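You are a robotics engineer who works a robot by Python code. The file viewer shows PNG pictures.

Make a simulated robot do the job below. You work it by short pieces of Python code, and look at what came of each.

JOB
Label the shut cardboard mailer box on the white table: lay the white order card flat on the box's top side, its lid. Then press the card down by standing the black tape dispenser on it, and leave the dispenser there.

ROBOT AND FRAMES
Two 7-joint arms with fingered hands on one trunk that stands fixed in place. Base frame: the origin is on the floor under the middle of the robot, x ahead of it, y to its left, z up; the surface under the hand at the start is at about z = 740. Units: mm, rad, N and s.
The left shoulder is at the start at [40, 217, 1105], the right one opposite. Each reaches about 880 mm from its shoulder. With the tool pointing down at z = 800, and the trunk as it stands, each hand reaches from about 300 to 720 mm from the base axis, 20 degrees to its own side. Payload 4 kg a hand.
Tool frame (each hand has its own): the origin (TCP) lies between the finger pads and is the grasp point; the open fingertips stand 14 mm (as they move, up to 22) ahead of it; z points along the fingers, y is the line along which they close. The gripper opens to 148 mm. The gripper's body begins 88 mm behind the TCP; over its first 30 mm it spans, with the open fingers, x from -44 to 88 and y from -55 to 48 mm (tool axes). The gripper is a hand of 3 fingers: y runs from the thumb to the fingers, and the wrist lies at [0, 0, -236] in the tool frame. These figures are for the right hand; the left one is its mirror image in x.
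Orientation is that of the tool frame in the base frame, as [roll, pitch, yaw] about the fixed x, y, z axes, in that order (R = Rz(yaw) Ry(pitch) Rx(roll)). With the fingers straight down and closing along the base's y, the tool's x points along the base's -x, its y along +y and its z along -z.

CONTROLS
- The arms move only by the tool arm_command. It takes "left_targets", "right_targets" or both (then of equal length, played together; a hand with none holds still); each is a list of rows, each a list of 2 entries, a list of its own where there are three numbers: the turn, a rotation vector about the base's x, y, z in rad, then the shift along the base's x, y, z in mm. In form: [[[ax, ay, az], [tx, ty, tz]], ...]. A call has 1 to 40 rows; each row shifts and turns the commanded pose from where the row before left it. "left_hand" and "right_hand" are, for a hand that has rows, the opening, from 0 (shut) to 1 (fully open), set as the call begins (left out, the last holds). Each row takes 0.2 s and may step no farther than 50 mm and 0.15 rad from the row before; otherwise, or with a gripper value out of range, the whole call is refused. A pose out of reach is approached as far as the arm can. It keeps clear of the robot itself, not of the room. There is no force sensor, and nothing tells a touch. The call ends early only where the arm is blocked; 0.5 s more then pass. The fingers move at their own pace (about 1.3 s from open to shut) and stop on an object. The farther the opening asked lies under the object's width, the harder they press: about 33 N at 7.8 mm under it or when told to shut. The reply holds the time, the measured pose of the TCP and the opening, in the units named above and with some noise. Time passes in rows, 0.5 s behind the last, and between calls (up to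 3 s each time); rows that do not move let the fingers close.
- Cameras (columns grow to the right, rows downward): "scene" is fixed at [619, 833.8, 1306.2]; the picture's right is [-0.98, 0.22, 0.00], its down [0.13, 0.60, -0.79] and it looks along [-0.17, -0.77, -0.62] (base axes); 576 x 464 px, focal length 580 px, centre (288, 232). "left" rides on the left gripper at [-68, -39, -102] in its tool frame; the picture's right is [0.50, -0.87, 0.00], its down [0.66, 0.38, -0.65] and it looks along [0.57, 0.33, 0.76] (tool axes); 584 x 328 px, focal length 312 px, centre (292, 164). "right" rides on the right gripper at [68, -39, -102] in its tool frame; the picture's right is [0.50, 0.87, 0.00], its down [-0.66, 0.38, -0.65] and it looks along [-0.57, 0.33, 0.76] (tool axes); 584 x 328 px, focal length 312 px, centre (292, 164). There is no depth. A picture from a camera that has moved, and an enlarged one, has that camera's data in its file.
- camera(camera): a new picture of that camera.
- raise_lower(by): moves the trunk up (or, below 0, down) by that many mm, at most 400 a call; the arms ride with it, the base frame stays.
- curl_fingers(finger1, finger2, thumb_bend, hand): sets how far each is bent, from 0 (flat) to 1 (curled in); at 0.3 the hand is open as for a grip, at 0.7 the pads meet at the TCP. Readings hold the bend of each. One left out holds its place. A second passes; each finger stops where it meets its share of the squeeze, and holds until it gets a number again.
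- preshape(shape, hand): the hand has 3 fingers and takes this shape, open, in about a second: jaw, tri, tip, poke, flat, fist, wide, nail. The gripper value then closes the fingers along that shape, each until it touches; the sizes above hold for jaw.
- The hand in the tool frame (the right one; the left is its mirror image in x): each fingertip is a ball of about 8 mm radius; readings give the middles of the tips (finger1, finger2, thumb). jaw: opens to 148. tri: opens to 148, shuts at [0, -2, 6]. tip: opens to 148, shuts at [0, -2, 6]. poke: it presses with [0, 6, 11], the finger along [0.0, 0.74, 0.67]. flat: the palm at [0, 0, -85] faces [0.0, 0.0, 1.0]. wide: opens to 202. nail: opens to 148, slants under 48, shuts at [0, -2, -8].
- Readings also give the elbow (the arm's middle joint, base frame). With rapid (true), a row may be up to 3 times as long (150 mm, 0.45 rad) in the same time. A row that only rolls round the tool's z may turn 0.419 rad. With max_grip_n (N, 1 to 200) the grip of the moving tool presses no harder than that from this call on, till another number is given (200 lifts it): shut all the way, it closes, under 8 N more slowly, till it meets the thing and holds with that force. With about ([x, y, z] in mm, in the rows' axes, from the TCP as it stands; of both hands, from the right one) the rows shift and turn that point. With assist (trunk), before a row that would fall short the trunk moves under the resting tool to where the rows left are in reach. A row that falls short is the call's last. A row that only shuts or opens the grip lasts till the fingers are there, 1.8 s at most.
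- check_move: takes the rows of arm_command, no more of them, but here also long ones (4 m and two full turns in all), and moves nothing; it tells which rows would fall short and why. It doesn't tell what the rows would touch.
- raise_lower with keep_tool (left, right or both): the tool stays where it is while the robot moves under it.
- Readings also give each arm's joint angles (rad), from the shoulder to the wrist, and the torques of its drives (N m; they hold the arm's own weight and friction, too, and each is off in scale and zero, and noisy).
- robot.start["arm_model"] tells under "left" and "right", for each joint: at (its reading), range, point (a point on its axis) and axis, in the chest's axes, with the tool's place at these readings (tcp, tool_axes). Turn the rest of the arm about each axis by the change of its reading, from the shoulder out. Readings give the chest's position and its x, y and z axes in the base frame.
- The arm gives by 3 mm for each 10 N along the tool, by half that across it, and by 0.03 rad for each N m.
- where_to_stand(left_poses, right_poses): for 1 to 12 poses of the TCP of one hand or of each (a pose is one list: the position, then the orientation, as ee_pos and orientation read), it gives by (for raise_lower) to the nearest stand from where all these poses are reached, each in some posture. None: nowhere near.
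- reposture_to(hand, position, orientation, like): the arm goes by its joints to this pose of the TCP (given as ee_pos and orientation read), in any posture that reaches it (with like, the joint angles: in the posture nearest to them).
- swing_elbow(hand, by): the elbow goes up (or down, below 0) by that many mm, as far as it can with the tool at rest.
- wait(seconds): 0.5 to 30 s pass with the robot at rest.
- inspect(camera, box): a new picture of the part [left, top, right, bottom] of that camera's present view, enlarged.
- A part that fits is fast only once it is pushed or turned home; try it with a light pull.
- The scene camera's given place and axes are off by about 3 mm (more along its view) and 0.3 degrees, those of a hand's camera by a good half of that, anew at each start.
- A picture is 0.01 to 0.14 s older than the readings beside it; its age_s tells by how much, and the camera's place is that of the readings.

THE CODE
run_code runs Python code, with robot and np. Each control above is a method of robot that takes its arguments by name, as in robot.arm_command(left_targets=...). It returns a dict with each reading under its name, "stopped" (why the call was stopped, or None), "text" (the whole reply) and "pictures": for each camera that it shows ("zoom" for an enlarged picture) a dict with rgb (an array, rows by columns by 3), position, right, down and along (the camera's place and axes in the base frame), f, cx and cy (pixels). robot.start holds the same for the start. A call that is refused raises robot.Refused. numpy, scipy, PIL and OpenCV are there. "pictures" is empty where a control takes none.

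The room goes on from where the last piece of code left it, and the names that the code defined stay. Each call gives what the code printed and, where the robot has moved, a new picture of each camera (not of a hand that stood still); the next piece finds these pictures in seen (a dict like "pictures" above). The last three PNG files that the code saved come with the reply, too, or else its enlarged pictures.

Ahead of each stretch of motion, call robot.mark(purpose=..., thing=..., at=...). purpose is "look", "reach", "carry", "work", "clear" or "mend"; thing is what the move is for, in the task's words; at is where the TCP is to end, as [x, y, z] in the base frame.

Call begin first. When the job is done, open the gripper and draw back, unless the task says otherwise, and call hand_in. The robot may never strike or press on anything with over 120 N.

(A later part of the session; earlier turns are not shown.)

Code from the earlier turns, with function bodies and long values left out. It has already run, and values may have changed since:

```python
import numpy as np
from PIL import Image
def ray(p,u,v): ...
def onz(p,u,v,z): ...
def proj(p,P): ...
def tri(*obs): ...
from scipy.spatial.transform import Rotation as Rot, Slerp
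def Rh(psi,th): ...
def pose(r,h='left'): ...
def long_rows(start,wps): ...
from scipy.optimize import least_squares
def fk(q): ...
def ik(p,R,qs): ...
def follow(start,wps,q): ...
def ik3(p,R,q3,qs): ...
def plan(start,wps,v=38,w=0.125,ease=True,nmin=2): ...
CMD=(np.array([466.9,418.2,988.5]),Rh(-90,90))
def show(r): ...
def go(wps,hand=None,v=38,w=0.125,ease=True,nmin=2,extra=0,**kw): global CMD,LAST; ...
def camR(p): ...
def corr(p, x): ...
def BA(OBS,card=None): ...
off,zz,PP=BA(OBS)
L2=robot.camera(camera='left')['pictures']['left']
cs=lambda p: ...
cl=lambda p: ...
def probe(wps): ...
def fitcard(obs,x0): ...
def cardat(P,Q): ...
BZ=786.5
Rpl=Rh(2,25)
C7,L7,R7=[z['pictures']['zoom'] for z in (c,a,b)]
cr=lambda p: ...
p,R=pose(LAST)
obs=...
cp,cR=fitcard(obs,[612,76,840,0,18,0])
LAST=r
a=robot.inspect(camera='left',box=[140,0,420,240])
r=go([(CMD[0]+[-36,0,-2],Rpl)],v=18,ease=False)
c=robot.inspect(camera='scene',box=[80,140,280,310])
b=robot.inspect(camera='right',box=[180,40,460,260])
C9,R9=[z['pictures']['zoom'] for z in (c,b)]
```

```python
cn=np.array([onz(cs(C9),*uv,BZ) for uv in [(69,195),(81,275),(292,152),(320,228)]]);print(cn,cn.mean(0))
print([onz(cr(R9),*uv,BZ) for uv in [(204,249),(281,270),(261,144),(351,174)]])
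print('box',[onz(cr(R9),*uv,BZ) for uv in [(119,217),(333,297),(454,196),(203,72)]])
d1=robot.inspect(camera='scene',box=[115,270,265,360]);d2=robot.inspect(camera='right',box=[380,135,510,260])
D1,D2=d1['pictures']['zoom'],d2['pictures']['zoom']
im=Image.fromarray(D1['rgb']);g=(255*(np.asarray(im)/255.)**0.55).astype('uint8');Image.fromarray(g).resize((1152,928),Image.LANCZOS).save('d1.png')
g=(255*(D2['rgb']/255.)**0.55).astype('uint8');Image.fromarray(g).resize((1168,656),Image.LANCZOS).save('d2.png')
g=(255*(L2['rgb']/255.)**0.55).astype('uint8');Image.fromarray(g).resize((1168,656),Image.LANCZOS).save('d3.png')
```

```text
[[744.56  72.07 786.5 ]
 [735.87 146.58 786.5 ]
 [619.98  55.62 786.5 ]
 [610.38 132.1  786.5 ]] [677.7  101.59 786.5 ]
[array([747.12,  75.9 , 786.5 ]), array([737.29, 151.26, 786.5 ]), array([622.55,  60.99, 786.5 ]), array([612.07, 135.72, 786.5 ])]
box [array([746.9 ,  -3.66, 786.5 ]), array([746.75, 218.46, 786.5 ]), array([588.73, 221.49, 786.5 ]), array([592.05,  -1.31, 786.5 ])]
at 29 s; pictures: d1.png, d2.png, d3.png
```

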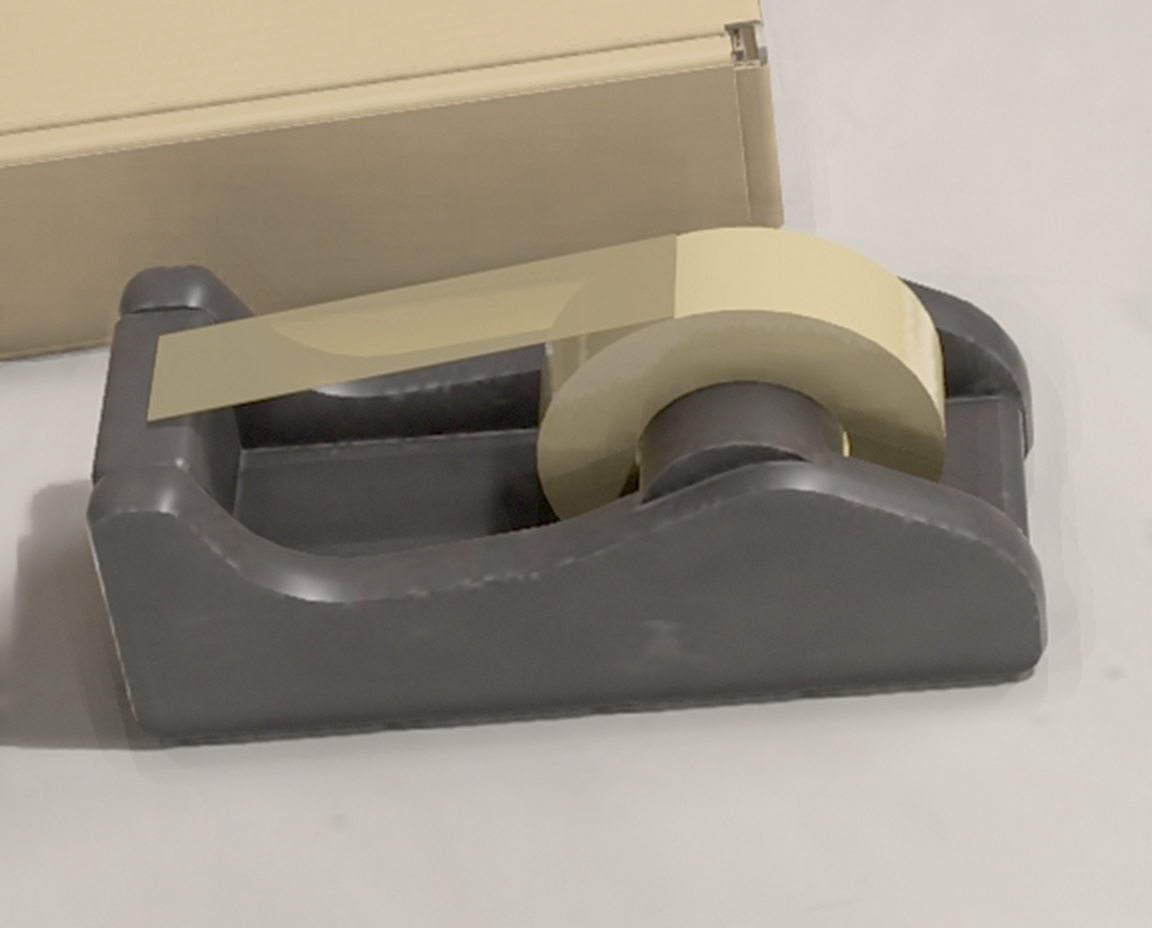

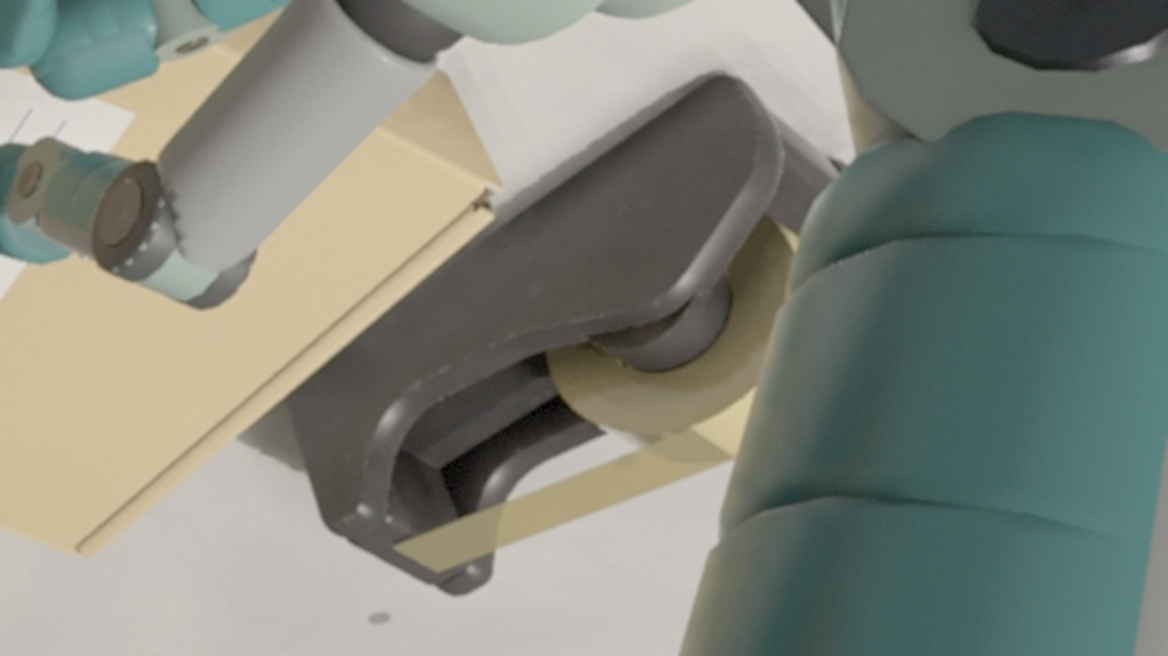

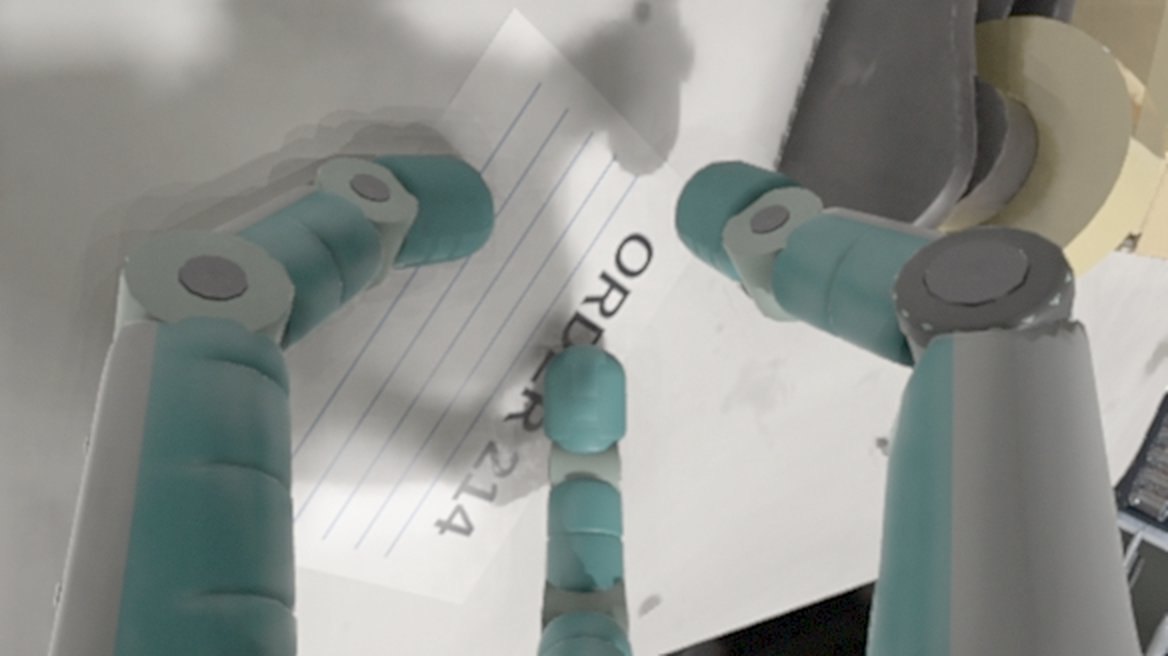

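```python
TZ=740.2
h=lambda u,v:(u/2,v/2)
print('+y bottom',[onz(cs(D1),*h(*uv),TZ+2) for uv in [(140,733),(600,702),(1040,668)]])
print('+y bottom L',[onz(cl(L2),*h(*uv),TZ+2) for uv in [(828,5),(780,165)]])
print('-y bottom',[onz(cr(D2),*h(*uv),TZ+2) for uv in [(712,74),(600,150),(500,222)]])
print('tape end',tri((cs(D1),*h(148,421)),(cr(D2),*h(437,572))),tri((cs(D1),*h(159,336)),(cr(D2),*h(393,546))))
print('tape roll',tri((cs(D1),*h(676,316)),(cr(D2),*h(733,458))),tri((cs(D1),*h(676,235)),(cr(D2),*h(694,428))))
print('post -y',tri((cs(D1),*h(165,280)),(cr(D2),*h(352,522))),'post +y',tri((cs(D1),*h(130,490)),(cr(D2),*h(462,582))))
a=onz(cs(D1),*h(140,733),TZ+2);b=onz(cs(D1),*h(1040,668),TZ+2)
ax=(a-b)/np.linalg.norm(a-b);nn=np.cross([0,0,1],ax);print('axis',ax,np.degrees(np.arctan2(ax[1],ax[0])))
def onwall(p,u,v,o=0):
    O,d=ray(p,u,v);X=O+d*((b+o*nn-O)@nn)/(d@nn);return np.array([(X-b)@ax,X[2]-TZ])
for uv in [(90,515),(170,515),(240,575),(330,602),(450,590),(560,568),(680,525),(790,492),(900,515),(1000,560),(1043,610),(1043,650)]: print(uv,onwall(cs(D1),*h(*uv)))
print('widths',[(onz(cr(D2),*h(*uv),TZ+2)-b)@nn for uv in [(712,74),(600,150),(500,222)]])
```

```text
+y bottom [array([703.75, 320.18, 742.2 ]), array([629.88, 329.47, 742.2 ]), array([558.04, 337.55, 742.2 ])]
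+y bottom L [array([636.43, 330.53, 742.2 ]), array([594.83, 333.54, 742.2 ])]
-y bottom [array([555.17, 280.53, 742.2 ]), array([586.66, 275.92, 742.2 ]), array([618.08, 272.62, 742.2 ])]
tape end (array([694.4, 303.5, 796. ]), [0.7, 0.7]) (array([692.1, 284.6, 796. ]), [0.3, 0.3])
tape roll (array([610.5, 312.8, 810.6]), [0.8, 0.8]) (array([608.1, 294.9, 811.1]), [0.2, 0.2])
post -y (array([691.3, 269.6, 794.3]), [0.3, 0.3]) post +y (array([697.2, 316.2, 793.7]), [0.1, 0.1])
axis [ 0.99 -0.12  0.  ] -6.8007079633778185
(90, 515) [146.21  53.34]
(170, 515) [134.11  52.12]
(240, 575) [125.46  37.5 ]
(330, 602) [112.4   29.84]
(450, 590) [93.32 30.67]
(560, 568) [75.52 33.98]
(680, 525) [55.77 41.94]
(790, 492) [37.93 47.72]
(900, 515) [20.92 40.74]
(1000, 560) [ 5.47 28.65]
(1043, 610) [-1.02 16.05]
(1043, 650) [-0.66  6.36]
widths [np.float64(-56.96212751769758), np.float64(-57.80900297697358), np.float64(-57.365396748659194)]
at 29 s; pictures: none, as the robot has not moved
```

```python
DC=b+73*ax-29*nn;DC[2]=TZ;print(DC)
Rg=Rh(83.2,90);ty=Rg.apply([0,1,0])
Pg=DC-4*ax+12.5*ty;Pg[2]=TZ+17+6;print(Pg)
DT=np.array([669.,104.,BZ]);Rz=Rot.from_euler('z',11.8,degrees=True)
Pd=DT+Rz.apply(Pg-DC);Rd=Rz*Rg;print(Pd)
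sl=Slerp([0,1],Rot.concatenate([CMD[1],Rg]))
wps=[((584,135,868),sl(0.28)),((608,245,885),sl(0.72)),(Pg+[1.5,2,80],Rg)]
rows,poses=plan(CMD,wps,v=36,w=0.135)
print(len(rows),robot.check_move(left_targets=rows+long_rows(poses[-1],[(Pg,Rg),(Pg+[0,0,75],Rg),(Pd+[0,0,25],Rd),(Pd+[0,0,-3],Rd),(Pd+[0,0,90],Rd)]))['text'])
q=follow(CMD,wps+[(Pg,Rg),(Pg+[0,0,75],Rg),(Pd+[0,0,25],Rd),(Pd+[0,0,-3],Rd)],np.array(LAST['left_joint angles']))
T70=np.array([[-61,35,6],[61,35,6],[0,-70,6]])
for P_,Q_ in poses: print((P_+Q_.apply(T70)).round().tolist())
```

```text
[627.1  300.11 740.2 ]
[621.64 288.18 763.2 ]
[666.1  91.2 809.5]
14 every row is in reach
left fingertips at the last pose, as now bent (base frame): [[659.0, 91.0, 896.0], [670.0, 92.0, 895.0], [662.0, 123.0, 895.0]]
[584. 135. 868.] q [ 0.55 -0.09 -0.36  2.01  0.46 -2.3  -1.66] e 0.0 elbow [254. 173. 810.] wrist [ 413.   89. 1024.]
[608. 245. 885.] q [ 0.97 -0.31  0.37  1.57  0.42 -2.7  -1.42] e 0.0 elbow [345. 116. 928.] wrist [ 541.  203. 1107.]
[623.14 290.18 843.2 ] q [ 1.18 -0.16  0.67  1.05  0.35 -2.64 -1.11] e 0.0 elbow [385. 177. 986.] wrist [ 623.  290. 1079.]
[621.64 288.18 763.2 ] q [ 1.03 -0.1   0.55  1.    0.38 -2.42 -1.18] e 0.0 elbow [366. 194. 937.] wrist [622. 288. 999.]
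[621.64 288.18 838.2 ] q [ 1.16 -0.16  0.67  1.06  0.35 -2.63 -1.12] e 0.0 elbow [383. 175. 982.] wrist [ 622.  288. 1074.]
[666.1  91.2 834.5] q [ 1.33 -0.3   0.51  0.49  0.19 -2.18 -0.67] e 0.1 elbow [ 389.  121. 1046.] wrist [ 666.   91. 1070.]
[666.1  91.2 806.5] q [ 1.3  -0.29  0.47  0.43  0.18 -2.08 -0.7 ] e 0.0 elbow [ 389.  127. 1036.] wrist [ 666.   91. 1042.]
[[567.0, 152.0, 790.0], [578.0, 30.0, 794.0], [621.0, 98.0, 886.0]]
[[560.0, 160.0, 806.0], [582.0, 40.0, 816.0], [624.0, 118.0, 900.0]]
[[552.0, 168.0, 819.0], [587.0, 52.0, 835.0], [626.0, 139.0, 911.0]]
[[545.0, 177.0, 828.0], [592.0, 66.0, 848.0], [628.0, 161.0, 915.0]]
[[540.0, 187.0, 833.0], [599.0, 83.0, 856.0], [629.0, 185.0, 915.0]]
[[537.0, 200.0, 839.0], [608.0, 104.0, 864.0], [632.0, 212.0, 914.0]]
[[537.0, 213.0, 844.0], [618.0, 126.0, 870.0], [634.0, 239.0, 912.0]]
[[538.0, 226.0, 850.0], [629.0, 149.0, 875.0], [637.0, 266.0, 909.0]]
[[540.0, 238.0, 855.0], [640.0, 171.0, 878.0], [639.0, 290.0, 904.0]]
[[543.0, 246.0, 860.0], [650.0, 191.0, 880.0], [638.0, 310.0, 898.0]]
[[546.0, 252.0, 859.0], [659.0, 208.0, 874.0], [637.0, 327.0, 886.0]]
[[550.0, 257.0, 852.0], [668.0, 225.0, 862.0], [635.0, 342.0, 868.0]]
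[[556.0, 261.0, 842.0], [676.0, 241.0, 845.0], [633.0, 355.0, 847.0]]
[[558.0, 263.0, 837.0], [680.0, 248.0, 837.0], [631.0, 360.0, 837.0]]
at 29 s; pictures: scene
```

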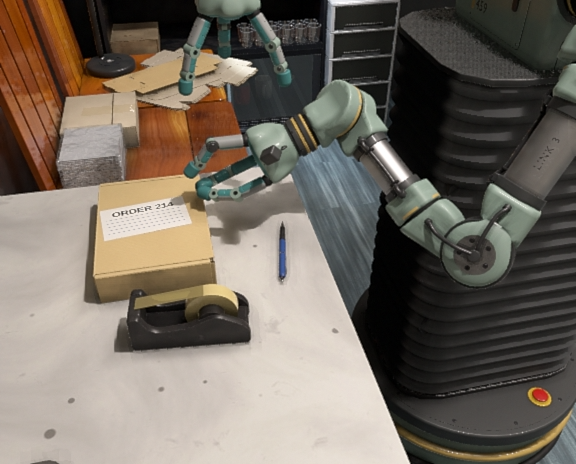

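```python
wps=[((578,155,868),sl(0.2)),((606,262,882),sl(0.68)),(Pg+[1.5,2,80],Rg)]
rows,poses=plan(CMD,wps,v=36,w=0.135)
t=robot.check_move(left_targets=rows+long_rows(poses[-1],[(Pg,Rg),(Pg+[0,0,75],Rg),(Pd+[0,0,25],Rd),(Pd+[0,0,-3],Rd)]))['text'];print(t)
assert t.startswith('every')
robot.mark(purpose='reach',thing='black tape dispenser',at=[622,288,763])
r=go(wps,v=36,w=0.135,hand=0.82,max_grip_n=40)
c=robot.inspect(camera='scene',box=[90,180,300,370]);C10=c['pictures']['zoom']
```

```text
every row is in reach
left fingertips at the last pose, as now bent (base frame): [[659.0, 91.0, 803.0], [670.0, 92.0, 802.0], [662.0, 123.0, 802.0]]
14 rows
stopped None t 31.9 pos [622.4 288.8 847.3] dpos [-0.74 -1.38  4.1 ] drot [-0.002, -0.002, 0.002] grip 120.5
 q [1.169, -0.173, 0.67, 1.101, 0.387, -2.698, -1.082] tau [19.41, 0.06, -3.4, 4.51, 0.13, -0.24, -0.19] elbow [380.8, 174.1, 983.9] chest [5.6, 1.2, 1103.8]
 tips tool [[-58.9, 34.9, 5.6], [58.5, 34.5, 6.0], [-0.8, -68.8, 5.8]] bend [0.37, 0.37, 0.38]
 tips base [[559.8, 261.0, 841.6], [676.5, 247.7, 841.5], [629.6, 357.2, 841.4]]
at 32 s; pictures: scene, left, 113_zoom.png
```

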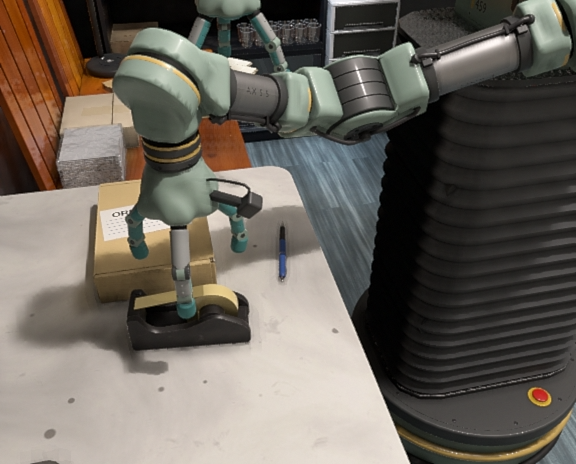

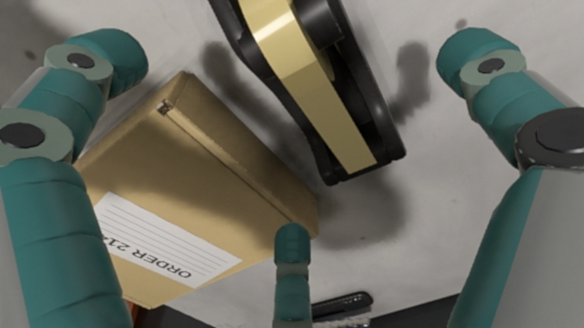

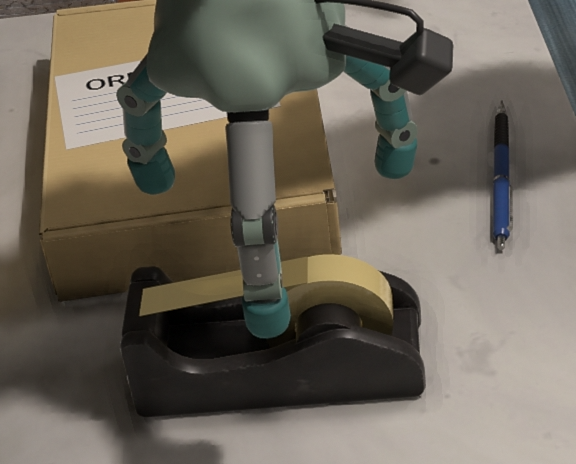

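```python
L10=seen['left']
a=robot.inspect(camera='left',box=[190,0,450,200]);b_=robot.inspect(camera='left',box=[80,170,320,320])
A10,B10=a['pictures']['zoom'],b_['pictures']['zoom']
print(onz(cl(L10),349,173,796),onz(cl(L10),377,163,796))
for P_ in [DC+29*nn+s*ax+[0,0,2] for s in (-40,0,70)]+[DC-29*nn+s*ax+[0,0,30] for s in (0,20,40)]: print(proj(cl(A10),P_))
print([onz(cl(L10),*uv,BZ) for uv in [(242,261),(194,288),(108,191),(153,307),(273,257)]])
```

```text
[692.36 282.7  796.  ] [695.54 301.4  796.  ]
[297.51 -68.36]
[343.97  39.39]
[403.7  177.93]
[212.11 143.51]
[239.04 183.24]
[263.14 218.79]
[array([737.88, 143.59, 786.5 ]), array([745.35,  69.14, 786.5 ]), array([609.97, 128.41, 786.5 ]), array([746.82,  -0.8 , 786.5 ]), array([750.07, 170.88, 786.5 ])]
at 32 s; pictures: 115_zoom.png, 116_zoom.png
```

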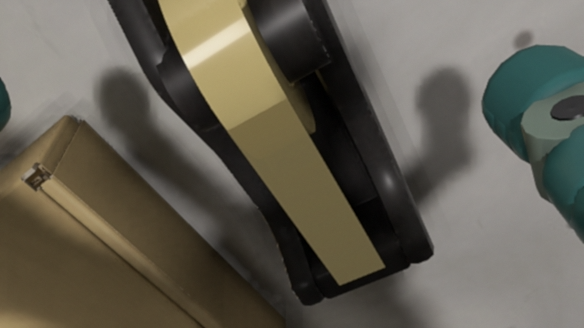

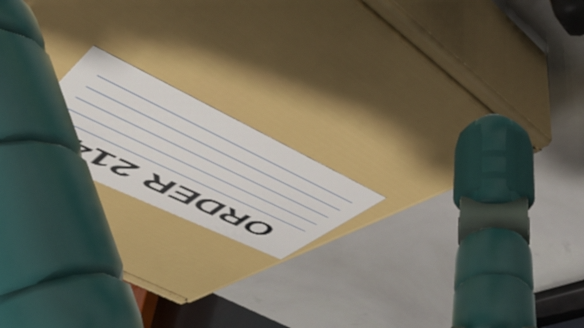

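```python
r=go([((622.3,288.6,760.2),Rg)],v=26)
assert r['stopped'] is None and abs(r['left_ee_pos'][2]-763)<3
r=robot.arm_command(left_targets=[[[0,0,0],[0,0,0]]],left_hand=0.0,max_grip_n=40);LAST=r;show(r)
c=robot.inspect(camera='scene',box=[90,220,290,380]);C11=c['pictures']['zoom']
```

```text
5 rows
stopped None t 33.9 pos [622.  287.4 762.9] dpos [-0.3 -1.2  2.7] drot [-0.001, 0.003, 0.002] grip 120.5
 q [1.012, -0.108, 0.534, 1.037, 0.419, -2.457, -1.152] tau [19.36, 0.94, -2.66, 5.23, 0.15, -0.18, -0.19] elbow [364.4, 192.6, 934.8] chest [5.5, 1.3, 1103.8]
 tips tool [[-58.9, 34.9, 5.6], [58.5, 34.5, 6.0], [-0.8, -68.8, 5.8]] bend [0.37, 0.37, 0.38]
 tips base [[559.4, 259.6, 757.5], [676.1, 246.3, 756.8], [629.2, 355.8, 757.0]]
stopped None t 36.4 pos [621.4 287.4 762.1] dpos [-0.9 -1.2  1.9] drot [-0.001, 0.003, 0.002] grip 77.0
 q [1.012, -0.11, 0.538, 1.037, 0.419, -2.461, -1.15] tau [20.77, 0.56, -2.72, 5.89, 0.14, -0.1, -0.15] elbow [364.4, 192.6, 934.8] chest [5.4, 1.2, 1103.8]
 tips tool [[-35.7, 21.1, 6.2], [38.0, 22.7, 5.7], [0.0, -50.5, 6.8]] bend [0.51, 0.5, 0.47]
 tips base [[583.5, 270.6, 756.0], [656.5, 260.4, 756.3], [627.3, 337.5, 755.2]]
at 36 s; pictures: scene, left, 119_zoom.png
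```

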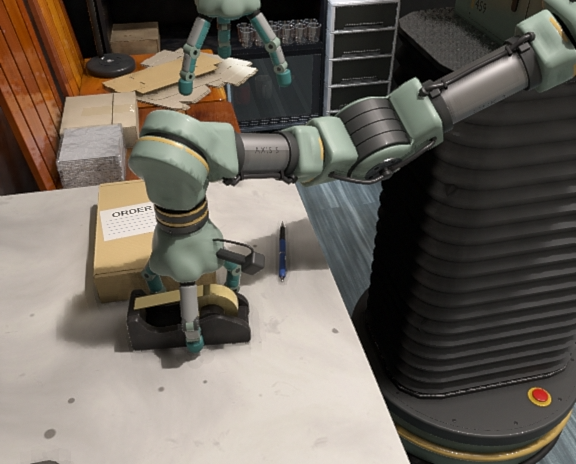

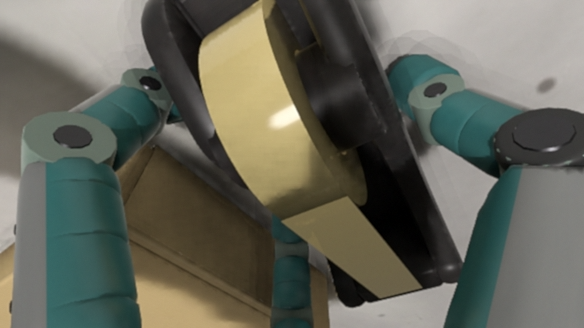

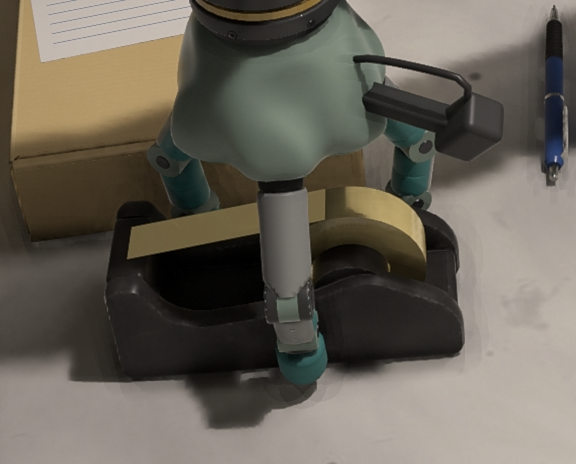

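```python
L11=seen['left'];PG,RG=pose(LAST)
robot.mark(purpose='carry',thing='black tape dispenser',at=[666,91,809])
r=go([(CMD[0]+[0,0,35],Rg),(CMD[0]+[2,-8,76],Rg)],v=22)
c=robot.inspect(camera='scene',box=[80,180,280,340]);C12=c['pictures']['zoom']
```

```text
5 rows
stopped None t 37.9 pos [623.  279.6 837.3] dpos [-1.3 -1.   1.1] drot [-0.005, 0.006, 0.002] grip 59.7
 q [1.157, -0.19, 0.668, 1.1, 0.372, -2.677, -1.084] tau [23.55, -0.04, -4.47, 5.83, 0.06, -0.25, -0.13] elbow [380.3, 167.3, 983.5] chest [5.9, 1.0, 1103.3]
 tips tool [[-7.6, 17.7, 0.2], [10.3, 17.2, -0.1], [0.0, -50.5, 6.8]] bend [0.69, 0.67, 0.47]
 tips base [[613.4, 262.9, 837.2], [631.2, 261.3, 837.4], [628.9, 329.7, 830.2]]
at 38 s; pictures: scene, left, 122_zoom.png
```

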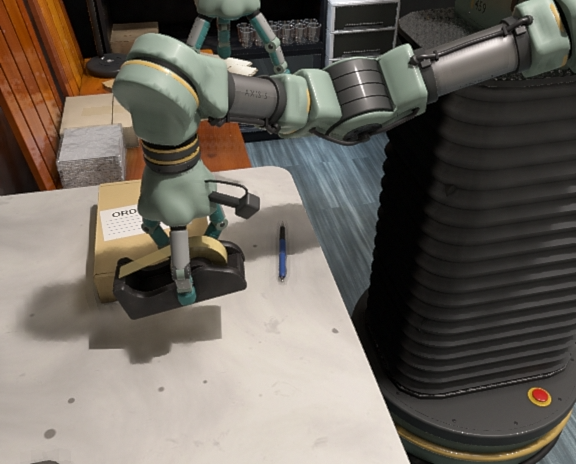

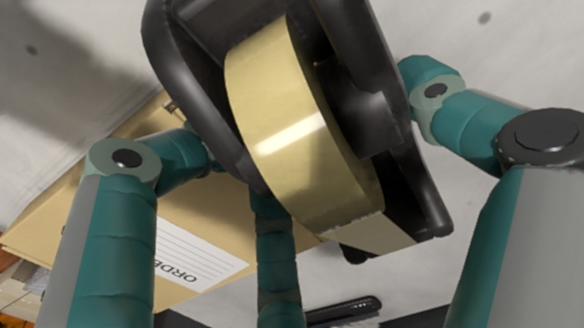

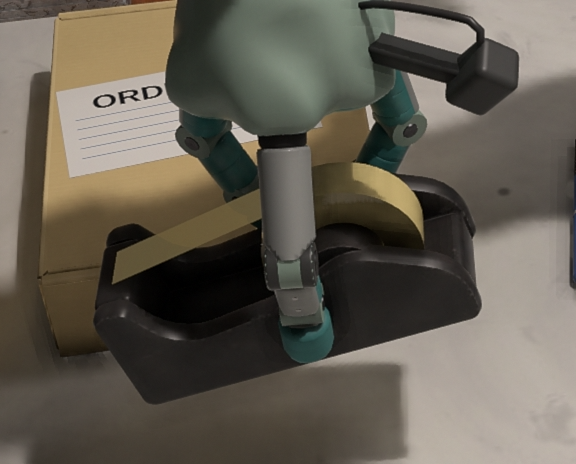

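```python
a=robot.inspect(camera='left',box=[270,150,480,290]);c=robot.inspect(camera='scene',box=[100,225,260,335]);b_=robot.inspect(camera='right',box=[360,120,520,300])
A13,C13,R13=[z['pictures']['zoom'] for z in (a,c,b_)]
for n,z in (('e1',A13),('e2',C13),('e3',R13)):
    g=(255*(z['rgb']/255.)**0.6).astype('uint8');Image.fromarray(g).resize((g.shape[1]*2,g.shape[0]*2),Image.LANCZOS).save(n+'.png')
print(LAST['left_joint torques'])
```

```text
[23.55, -0.04, -4.47, 5.83, 0.06, -0.25, -0.13]
at 38 s; pictures: e1.png, e2.png, e3.png
```

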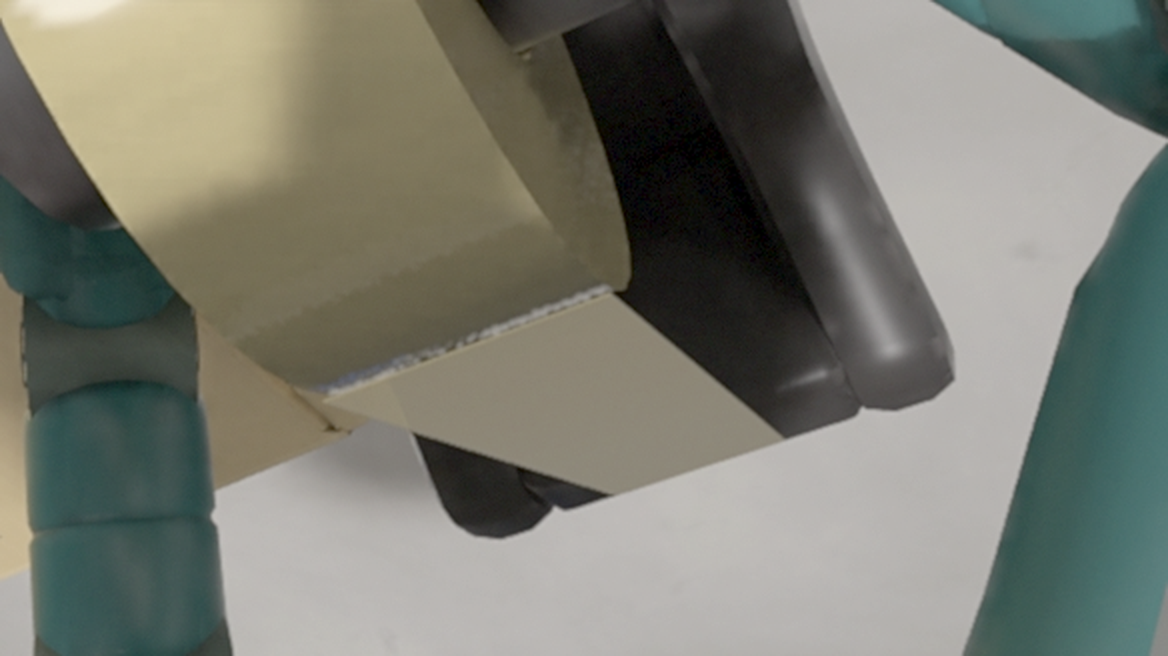

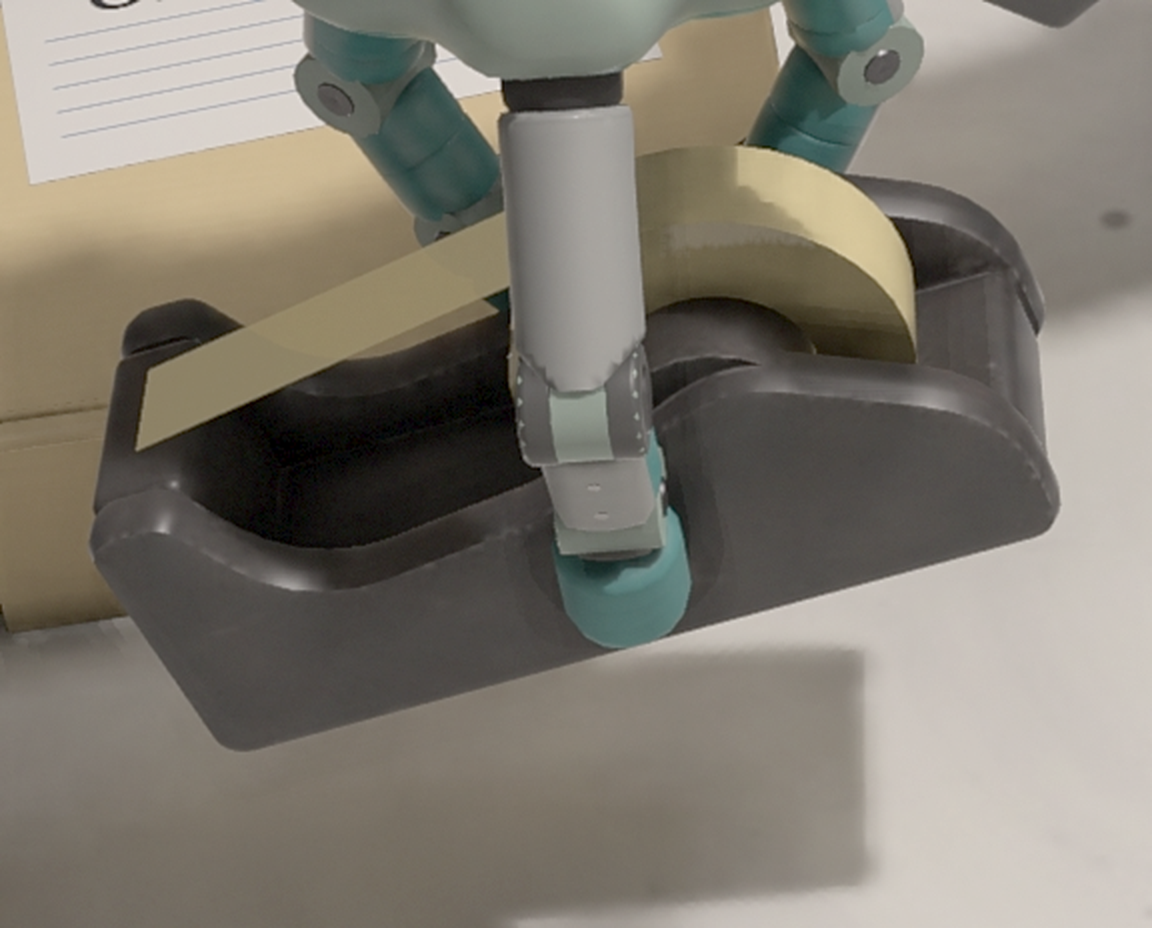

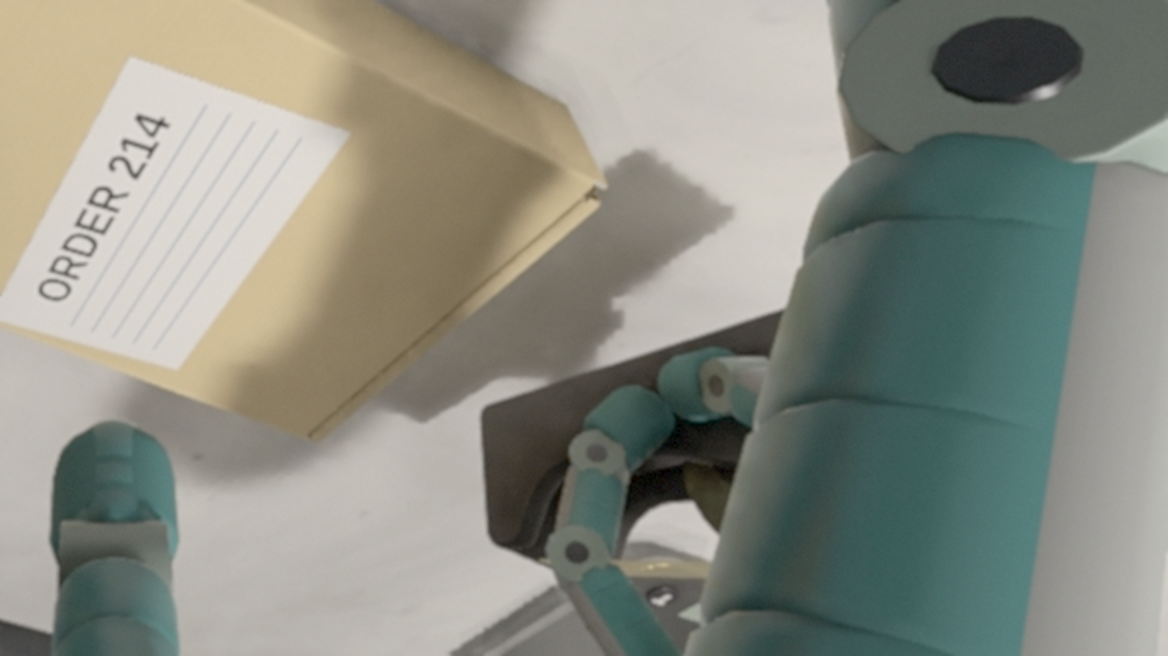

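```python
RD0=Rot.from_matrix(np.c_[ax,nn,[0,0,1]])
loc=lambda P_:RD0.inv().apply(np.array(P_,float)-DC)
DM={'te+':loc((694.4,303.5,796)),'te-':loc((692.1,284.6,796)),'tr+':loc((610.5,312.8,810.6)),'tr-':loc((608.1,294.9,811.1)),
    'bf+':loc((703.75,320.2,742.2)),'bn+':loc((558,337.55,742.2))}
DM['bf-']=DM['bf+']*[1,-1,1]
print(DM)
def fitd(obs,x0):
    def f(x):
        R=Rot.from_euler('xyz',x[3:],degrees=True)
        return np.concatenate([proj(p,x[:3]+R.apply(DM[n]))-[u,v] for n,p,u,v in obs])
    s=least_squares(f,x0);print('fit',s.x,'res',s.fun.round(1));return s.x[:3],Rot.from_euler('xyz',s.x[3:],degrees=True)
obs=[('te+',cs(C13),*h(136,451)),('te-',cs(C13),*h(148,370)),('bf+',cs(C13),*h(232,747)),('bn+',cs(C13),*h(1048,530)),('te+',cl(A13),*h(785,438)),('te-',cl(A13),*h(610,494)),('bf-',cr(R13),*h(484,409))]
dP,dR=fitd(obs,[622,292,815,0,15,-7])
p,R=pose(LAST);tips=p+R.apply(LAST['left_fingertips'])
print('tips in dispenser frame',dR.inv().apply(tips-dP))
BOT=np.array([[74,29,0],[74,-29,0],[-74,29,0],[-74,-29,0.]])
print('bottom',dP+dR.apply(BOT))
```

```text
{'te+': array([66.43, 11.33, 55.8 ]), 'te-': array([66.38, -7.71, 55.8 ]), 'tr+': array([-17.98,  10.63,  70.4 ]), 'tr-': array([-18.24,  -7.43,  70.9 ]), 'bf+': array([73.74, 29.02,  2.  ]), 'bn+': array([-73.04,  28.99,   2.  ]), 'bf-': array([ 73.74, -29.02,   2.  ])}
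fit [623.56 298.2  813.82  -2.65  17.7  -10.44] res [-4.2 -5.6 -0.  -5.7 -3.4 -4.2 -0.3 -1.2  0.9 -4.4  3.2 -6.6  0.3 -1.9]
tips in dispenser frame [[-10.56 -37.49  19.5 ]
 [  6.36 -36.09  25.19]
 [ -5.47  31.21  16.93]]
bottom [[697.74 313.99 790.04]
 [688.04 256.86 792.6 ]
 [559.08 339.53 835.04]
 [549.38 282.4  837.59]]
at 38 s; pictures: none, as the robot has not moved
```

```python
dPT=R.inv().apply(dP-p);dRT=R.inv()*dR
def tcp_for(P_,Q_):
    Rt=Q_*dRT.inv();return np.array(P_,float)-Rt.apply(dPT),Rt
def disp_at(P_,Q_): return P_+Q_.apply(dPT),Q_*dRT
E=lambda *a:Rot.from_euler('xyz',a,degrees=True)
dpm=p-CMD[0];drm=R*CMD[1].inv()
cmd_for=lambda P_,Q_:(tcp_for(P_,Q_)[0]-dpm,drm.inv()*tcp_for(P_,Q_)[1])
wps=[cmd_for((628,278,824),E(-1,7,-8)),cmd_for((648,195,820),E(0,0,-1)),cmd_for((669,104,BZ+14),E(0,0,5))]
rows,poses=plan(CMD,wps,v=22,w=0.07)
n=len(rows)
for P_,Q_ in poses:
    a_,b2=disp_at(P_+dpm,drm*Q_);c_=a_+b2.apply(BOT);print(P_.round(),c_[:,2].min().round(),c_[:,1].min().round())
wr=np.array([0.12,0.22,0.25,0.22,0.13,0.06]+[0]*(n-6))
rrows=[[[0,0,0],(np.array([-15,-85,0])*w_).tolist()] for w_ in wr]
print(robot.check_move(left_targets=rows+long_rows(poses[-1],[cmd_for((669,104,BZ-3),E(0,0,5))]),right_targets=rrows+[[[0,0,0],[0,0,0]]])['text'])
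```

```text
[624. 279. 839.] 795.0 256.0
[625. 273. 843.] 804.0 251.0
[625. 265. 846.] 812.0 243.0
[626. 253. 846.] 816.0 233.0
[630. 236. 845.] 817.0 218.0
[635. 214. 844.] 819.0 198.0
[641. 191. 842.] 820.0 178.0
[646. 171. 841.] 819.0 159.0
[651. 151. 838.] 817.0 140.0
[656. 132. 834.] 813.0 119.0
[660. 113. 830.] 808.0 98.0
[665.  94. 824.] 803.0 78.0
[668.  85. 822.] 800.0 69.0
every row is in reach
left fingertips at the last pose, as now bent (base frame): [[661.0, 66.0, 804.0], [678.0, 68.0, 809.0], [661.0, 133.0, 802.0]]
right fingertips at the last pose, as now bent (base frame): [[435.0, -50.0, 956.0], [577.0, -50.0, 956.0], [505.0, -173.0, 956.0]]
at 38 s; pictures: scene
```

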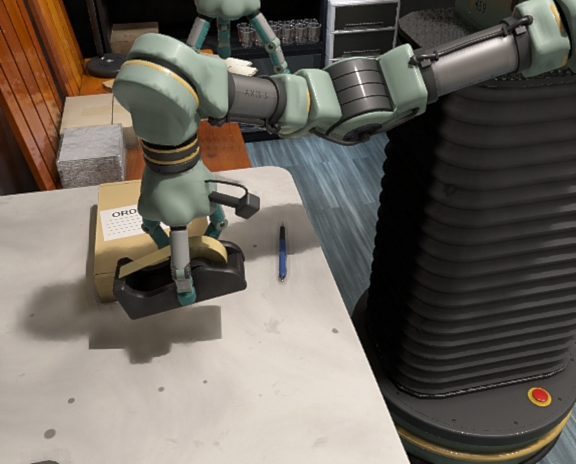

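```python
wps=[cmd_for((628,278,824),E(-1,7,-8)),cmd_for((648,195,822),E(0,0,-1)),cmd_for((669,104,BZ+21),E(0,0,5))]
rows,poses=plan(CMD,wps,v=22,w=0.07);n=len(rows)
wr=np.array([0.12,0.22,0.25,0.22,0.13,0.06]+[0]*(n-6))
rrows=[[[0,0,0],(np.array([-15,-85,0])*w_).tolist()] for w_ in wr]
robot.mark(purpose='carry',thing='black tape dispenser',at=[667,85,808])
r=go(wps,v=22,w=0.07,right_targets=rrows)
print(r['right_ee_pos'])
a=robot.inspect(camera='left',box=[270,150,480,290]);c=robot.inspect(camera='scene',box=[80,150,230,270]);b_=robot.inspect(camera='right',box=[240,100,480,290])
A14,C14,R14=[z['pictures']['zoom'] for z in (a,c,b_)]
for n_,z in (('e1',A14),('e2',C14),('e3',R14)):
    g=(255*(z['rgb']/255.)**0.6).astype('uint8');Image.fromarray(g).resize((g.shape[1]*2,g.shape[0]*2),Image.LANCZOS).save(n_+'.png')
```

```text
12 rows
stopped None t 41.9 pos [666.8  83.3 830.1] dpos [-0.76 -1.94  1.35] drot [-0.003, 0.003, 0.002] grip 58.7
 q [0.97, -0.319, 0.037, 1.168, 0.515, -2.335, -0.494] tau [22.13, -2.89, -1.89, 7.61, -0.1, 0.01, -0.23] elbow [343.0, 103.9, 934.9] chest [7.9, -0.0, 1102.8]
 tips tool [[-8.5, 17.0, 1.6], [10.4, 16.6, 0.3], [-0.2, -49.9, 5.1]] bend [0.68, 0.67, 0.47]
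 tips base [[661.8, 65.5, 825.6], [679.1, 68.3, 832.6], [660.8, 133.0, 826.3]]
[505.5, -91.2, 961.7]
at 42 s; pictures: scene, right, left, e1.png, e2.png, e3.png
```

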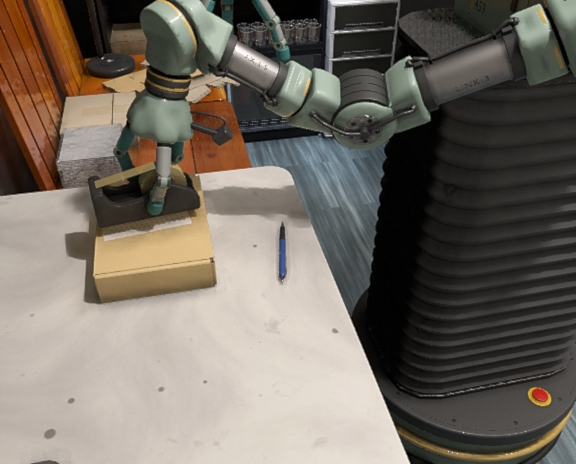

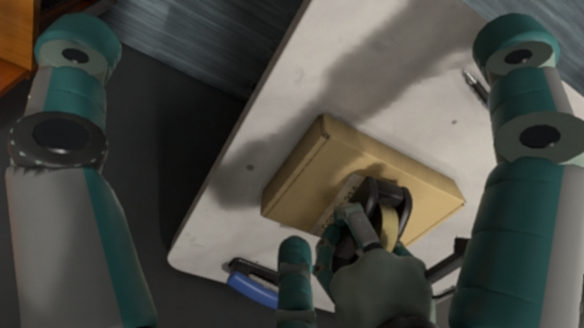

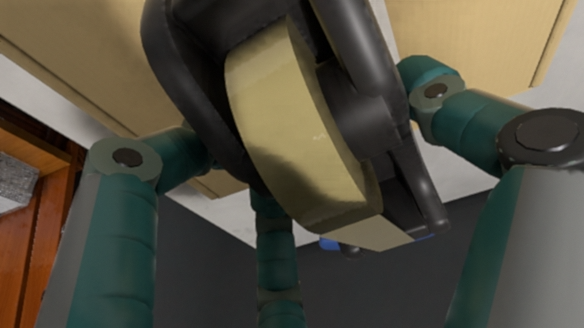

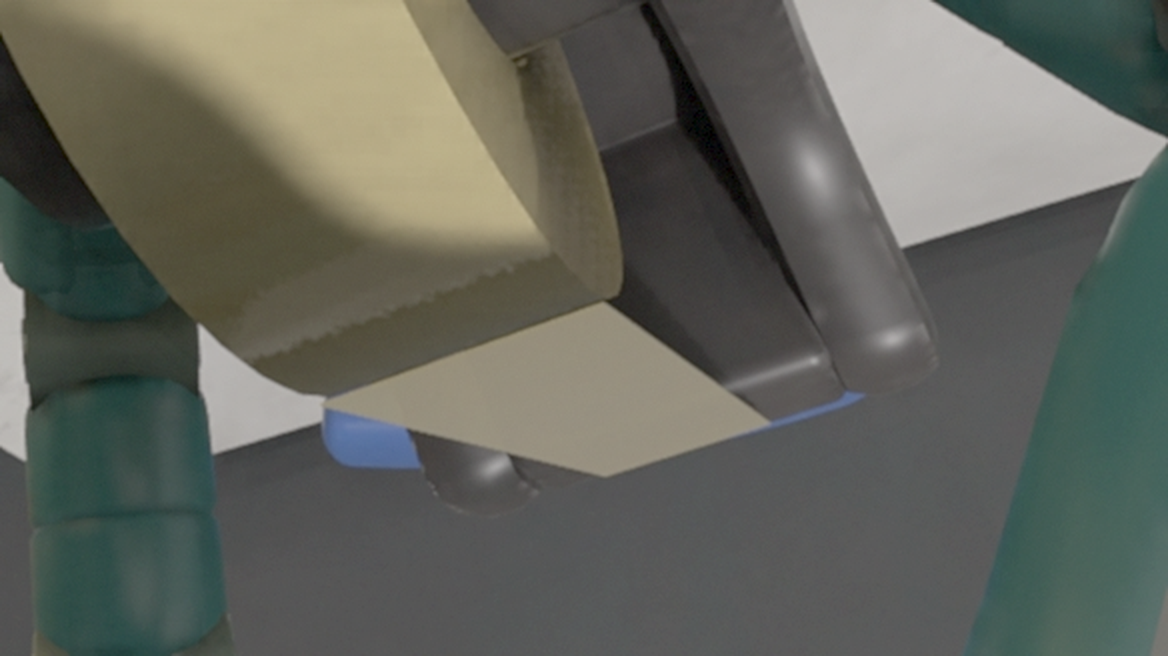

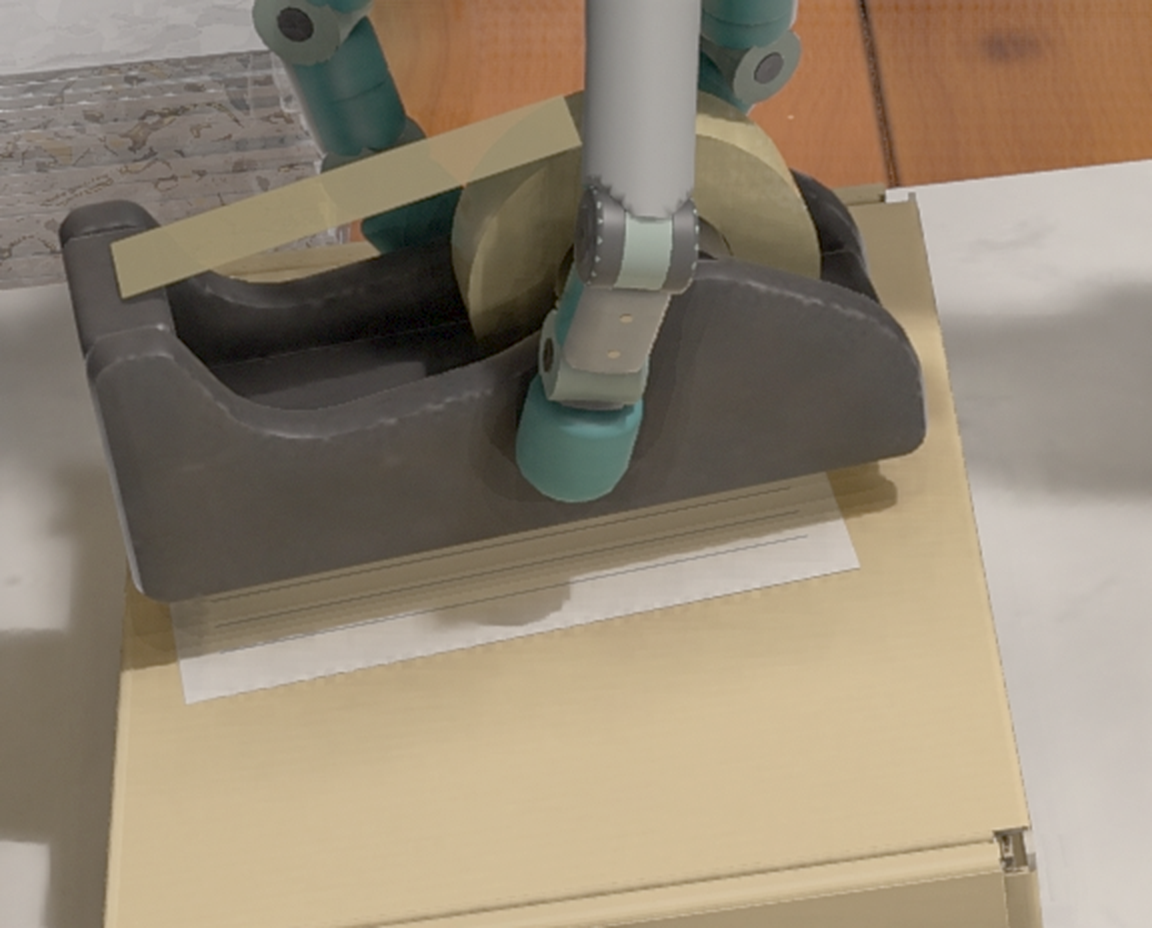

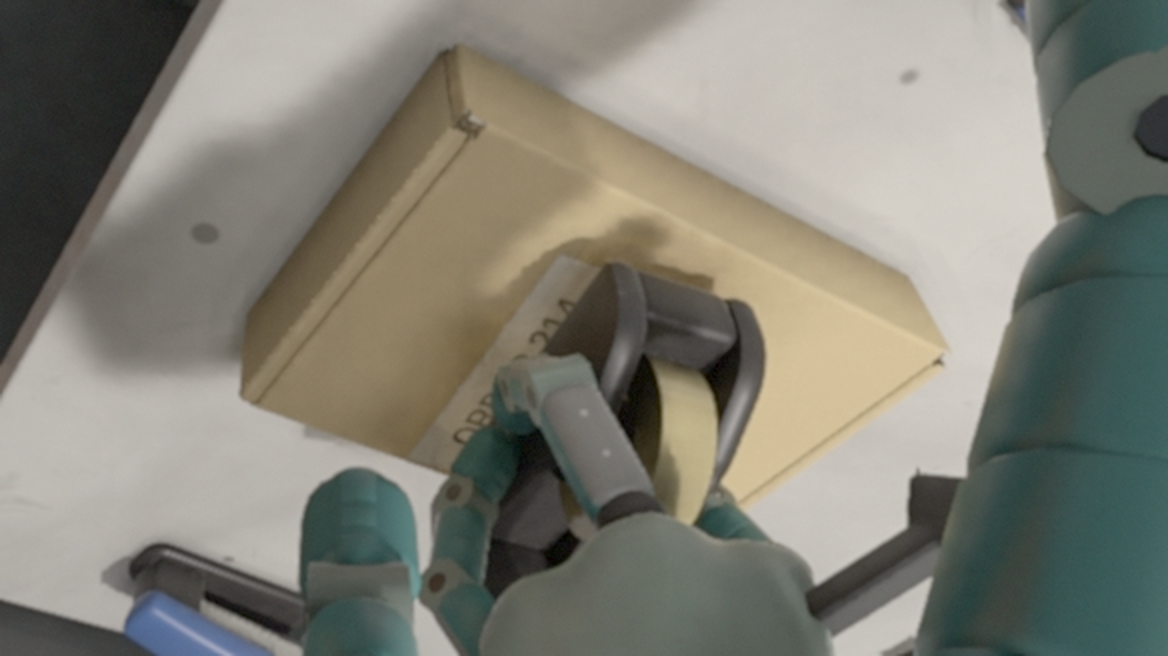

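```python
DM['bn-']=DM['bn+']*[1,-1,1]
obs=[('te+',cs(C14),*h(122,299)),('te-',cs(C14),*h(110,244)),('tr+',cs(C14),*h(581,146)),('tr-',cs(C14),*h(564,96)),('bf+',cs(C14),*h(146,597)),('bn+',cs(C14),*h(920,448)),
     ('te+',cl(A14),*h(771,424)),('te-',cl(A14),*h(607,478)),('tr+',cl(A14),*h(604,301)),('tr-',cl(A14),*h(324,402)),('bn-',cr(R14),*h(610,264))]
dP,dR=fitd(obs,[669,104,807,0,0,5])
p,R=pose(LAST);tips=p+R.apply(LAST['left_fingertips'])
print('tips in dispenser frame',dR.inv().apply(tips-dP))
print('bottom',dP+dR.apply(BOT))
dP2,dR2=fitd([o for o in obs if o[0][:2]!='tr'],[669,104,807,0,0,5])
print('predicted',disp_at(p,R)[0],disp_at(p,R)[1].as_euler('xyz',degrees=True))
print('card',onz(cs(C14),*h(186,704),BZ),onz(cs(C14),*h(860,566),BZ),onz(cr(R14),*h(562,255),BZ),onz(cr(R14),*h(410,459),BZ))
```

```text
fit [670.96 101.27 803.62   2.    -0.74   8.14] res [-2.3 -5.5 -1.3 -3.5 -2.7 -5.7 -2.2 -4.5 -1.9 -2.   2.5 -4.   1.4 -1.2
 -0.5 -4.2 -0.9 -1.2  3.3 -4.1 -2.2 -3.5]
tips in dispenser frame [[-13.88 -33.36  23.35]
 [  3.81 -32.77  30.1 ]
 [ -5.31  33.58  21.6 ]]
bottom [[740.09 140.44 805.58]
 [748.32  83.06 803.56]
 [593.59 119.48 803.68]
 [601.82  62.11 801.65]]
fit [670.83 100.37 803.87  -0.58  -0.43   6.86] res [-2.8 -3.7 -1.  -4.  -2.9 -2.4  2.  -1.2  1.4 -3.6  0.4 -3.4  0.1 -2.1]
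predicted [669.6  103.1  807.79] [ 0.09 -0.16  5.03]
card [735.75 147.74 786.5 ] [609.94 131.54 786.5 ] [620.57  61.06 786.5 ] [746.3   76.86 786.5 ]
at 42 s; pictures: none, as the robot has not moved
```

```python
r=go([(CMD[0]+[-1,2,-15],CMD[1]),(CMD[0]+[-1,2,-23],CMD[1])],v=6)
c=robot.inspect(camera='scene',box=[80,160,230,280]);b_=robot.inspect(camera='right',box=[240,100,480,290])
C15,R15=[z['pictures']['zoom'] for z in (c,b_)]
```

```text
5 rows
stopped None t 43.3 pos [665.7  84.4 814.6] dpos [-0.86 -2.84  8.85] drot [-0.005, -0.001, 0.0] grip 59.6
 q [0.941, -0.283, -0.023, 1.164, 0.55, -2.292, -0.483] tau [15.47, -1.46, -0.76, 3.45, -0.05, -0.26, -0.22] elbow [339.8, 112.9, 922.8] chest [4.4, -0.6, 1104.1]
 tips tool [[-7.9, 16.3, -0.3], [10.7, 16.0, 1.1], [-0.2, -49.9, 5.1]] bend [0.68, 0.67, 0.47]
 tips base [[660.5, 67.2, 812.1], [678.4, 70.1, 816.5], [659.8, 134.1, 810.7]]
at 43 s; pictures: scene, left, 135_zoom.png, 136_zoom.png
```

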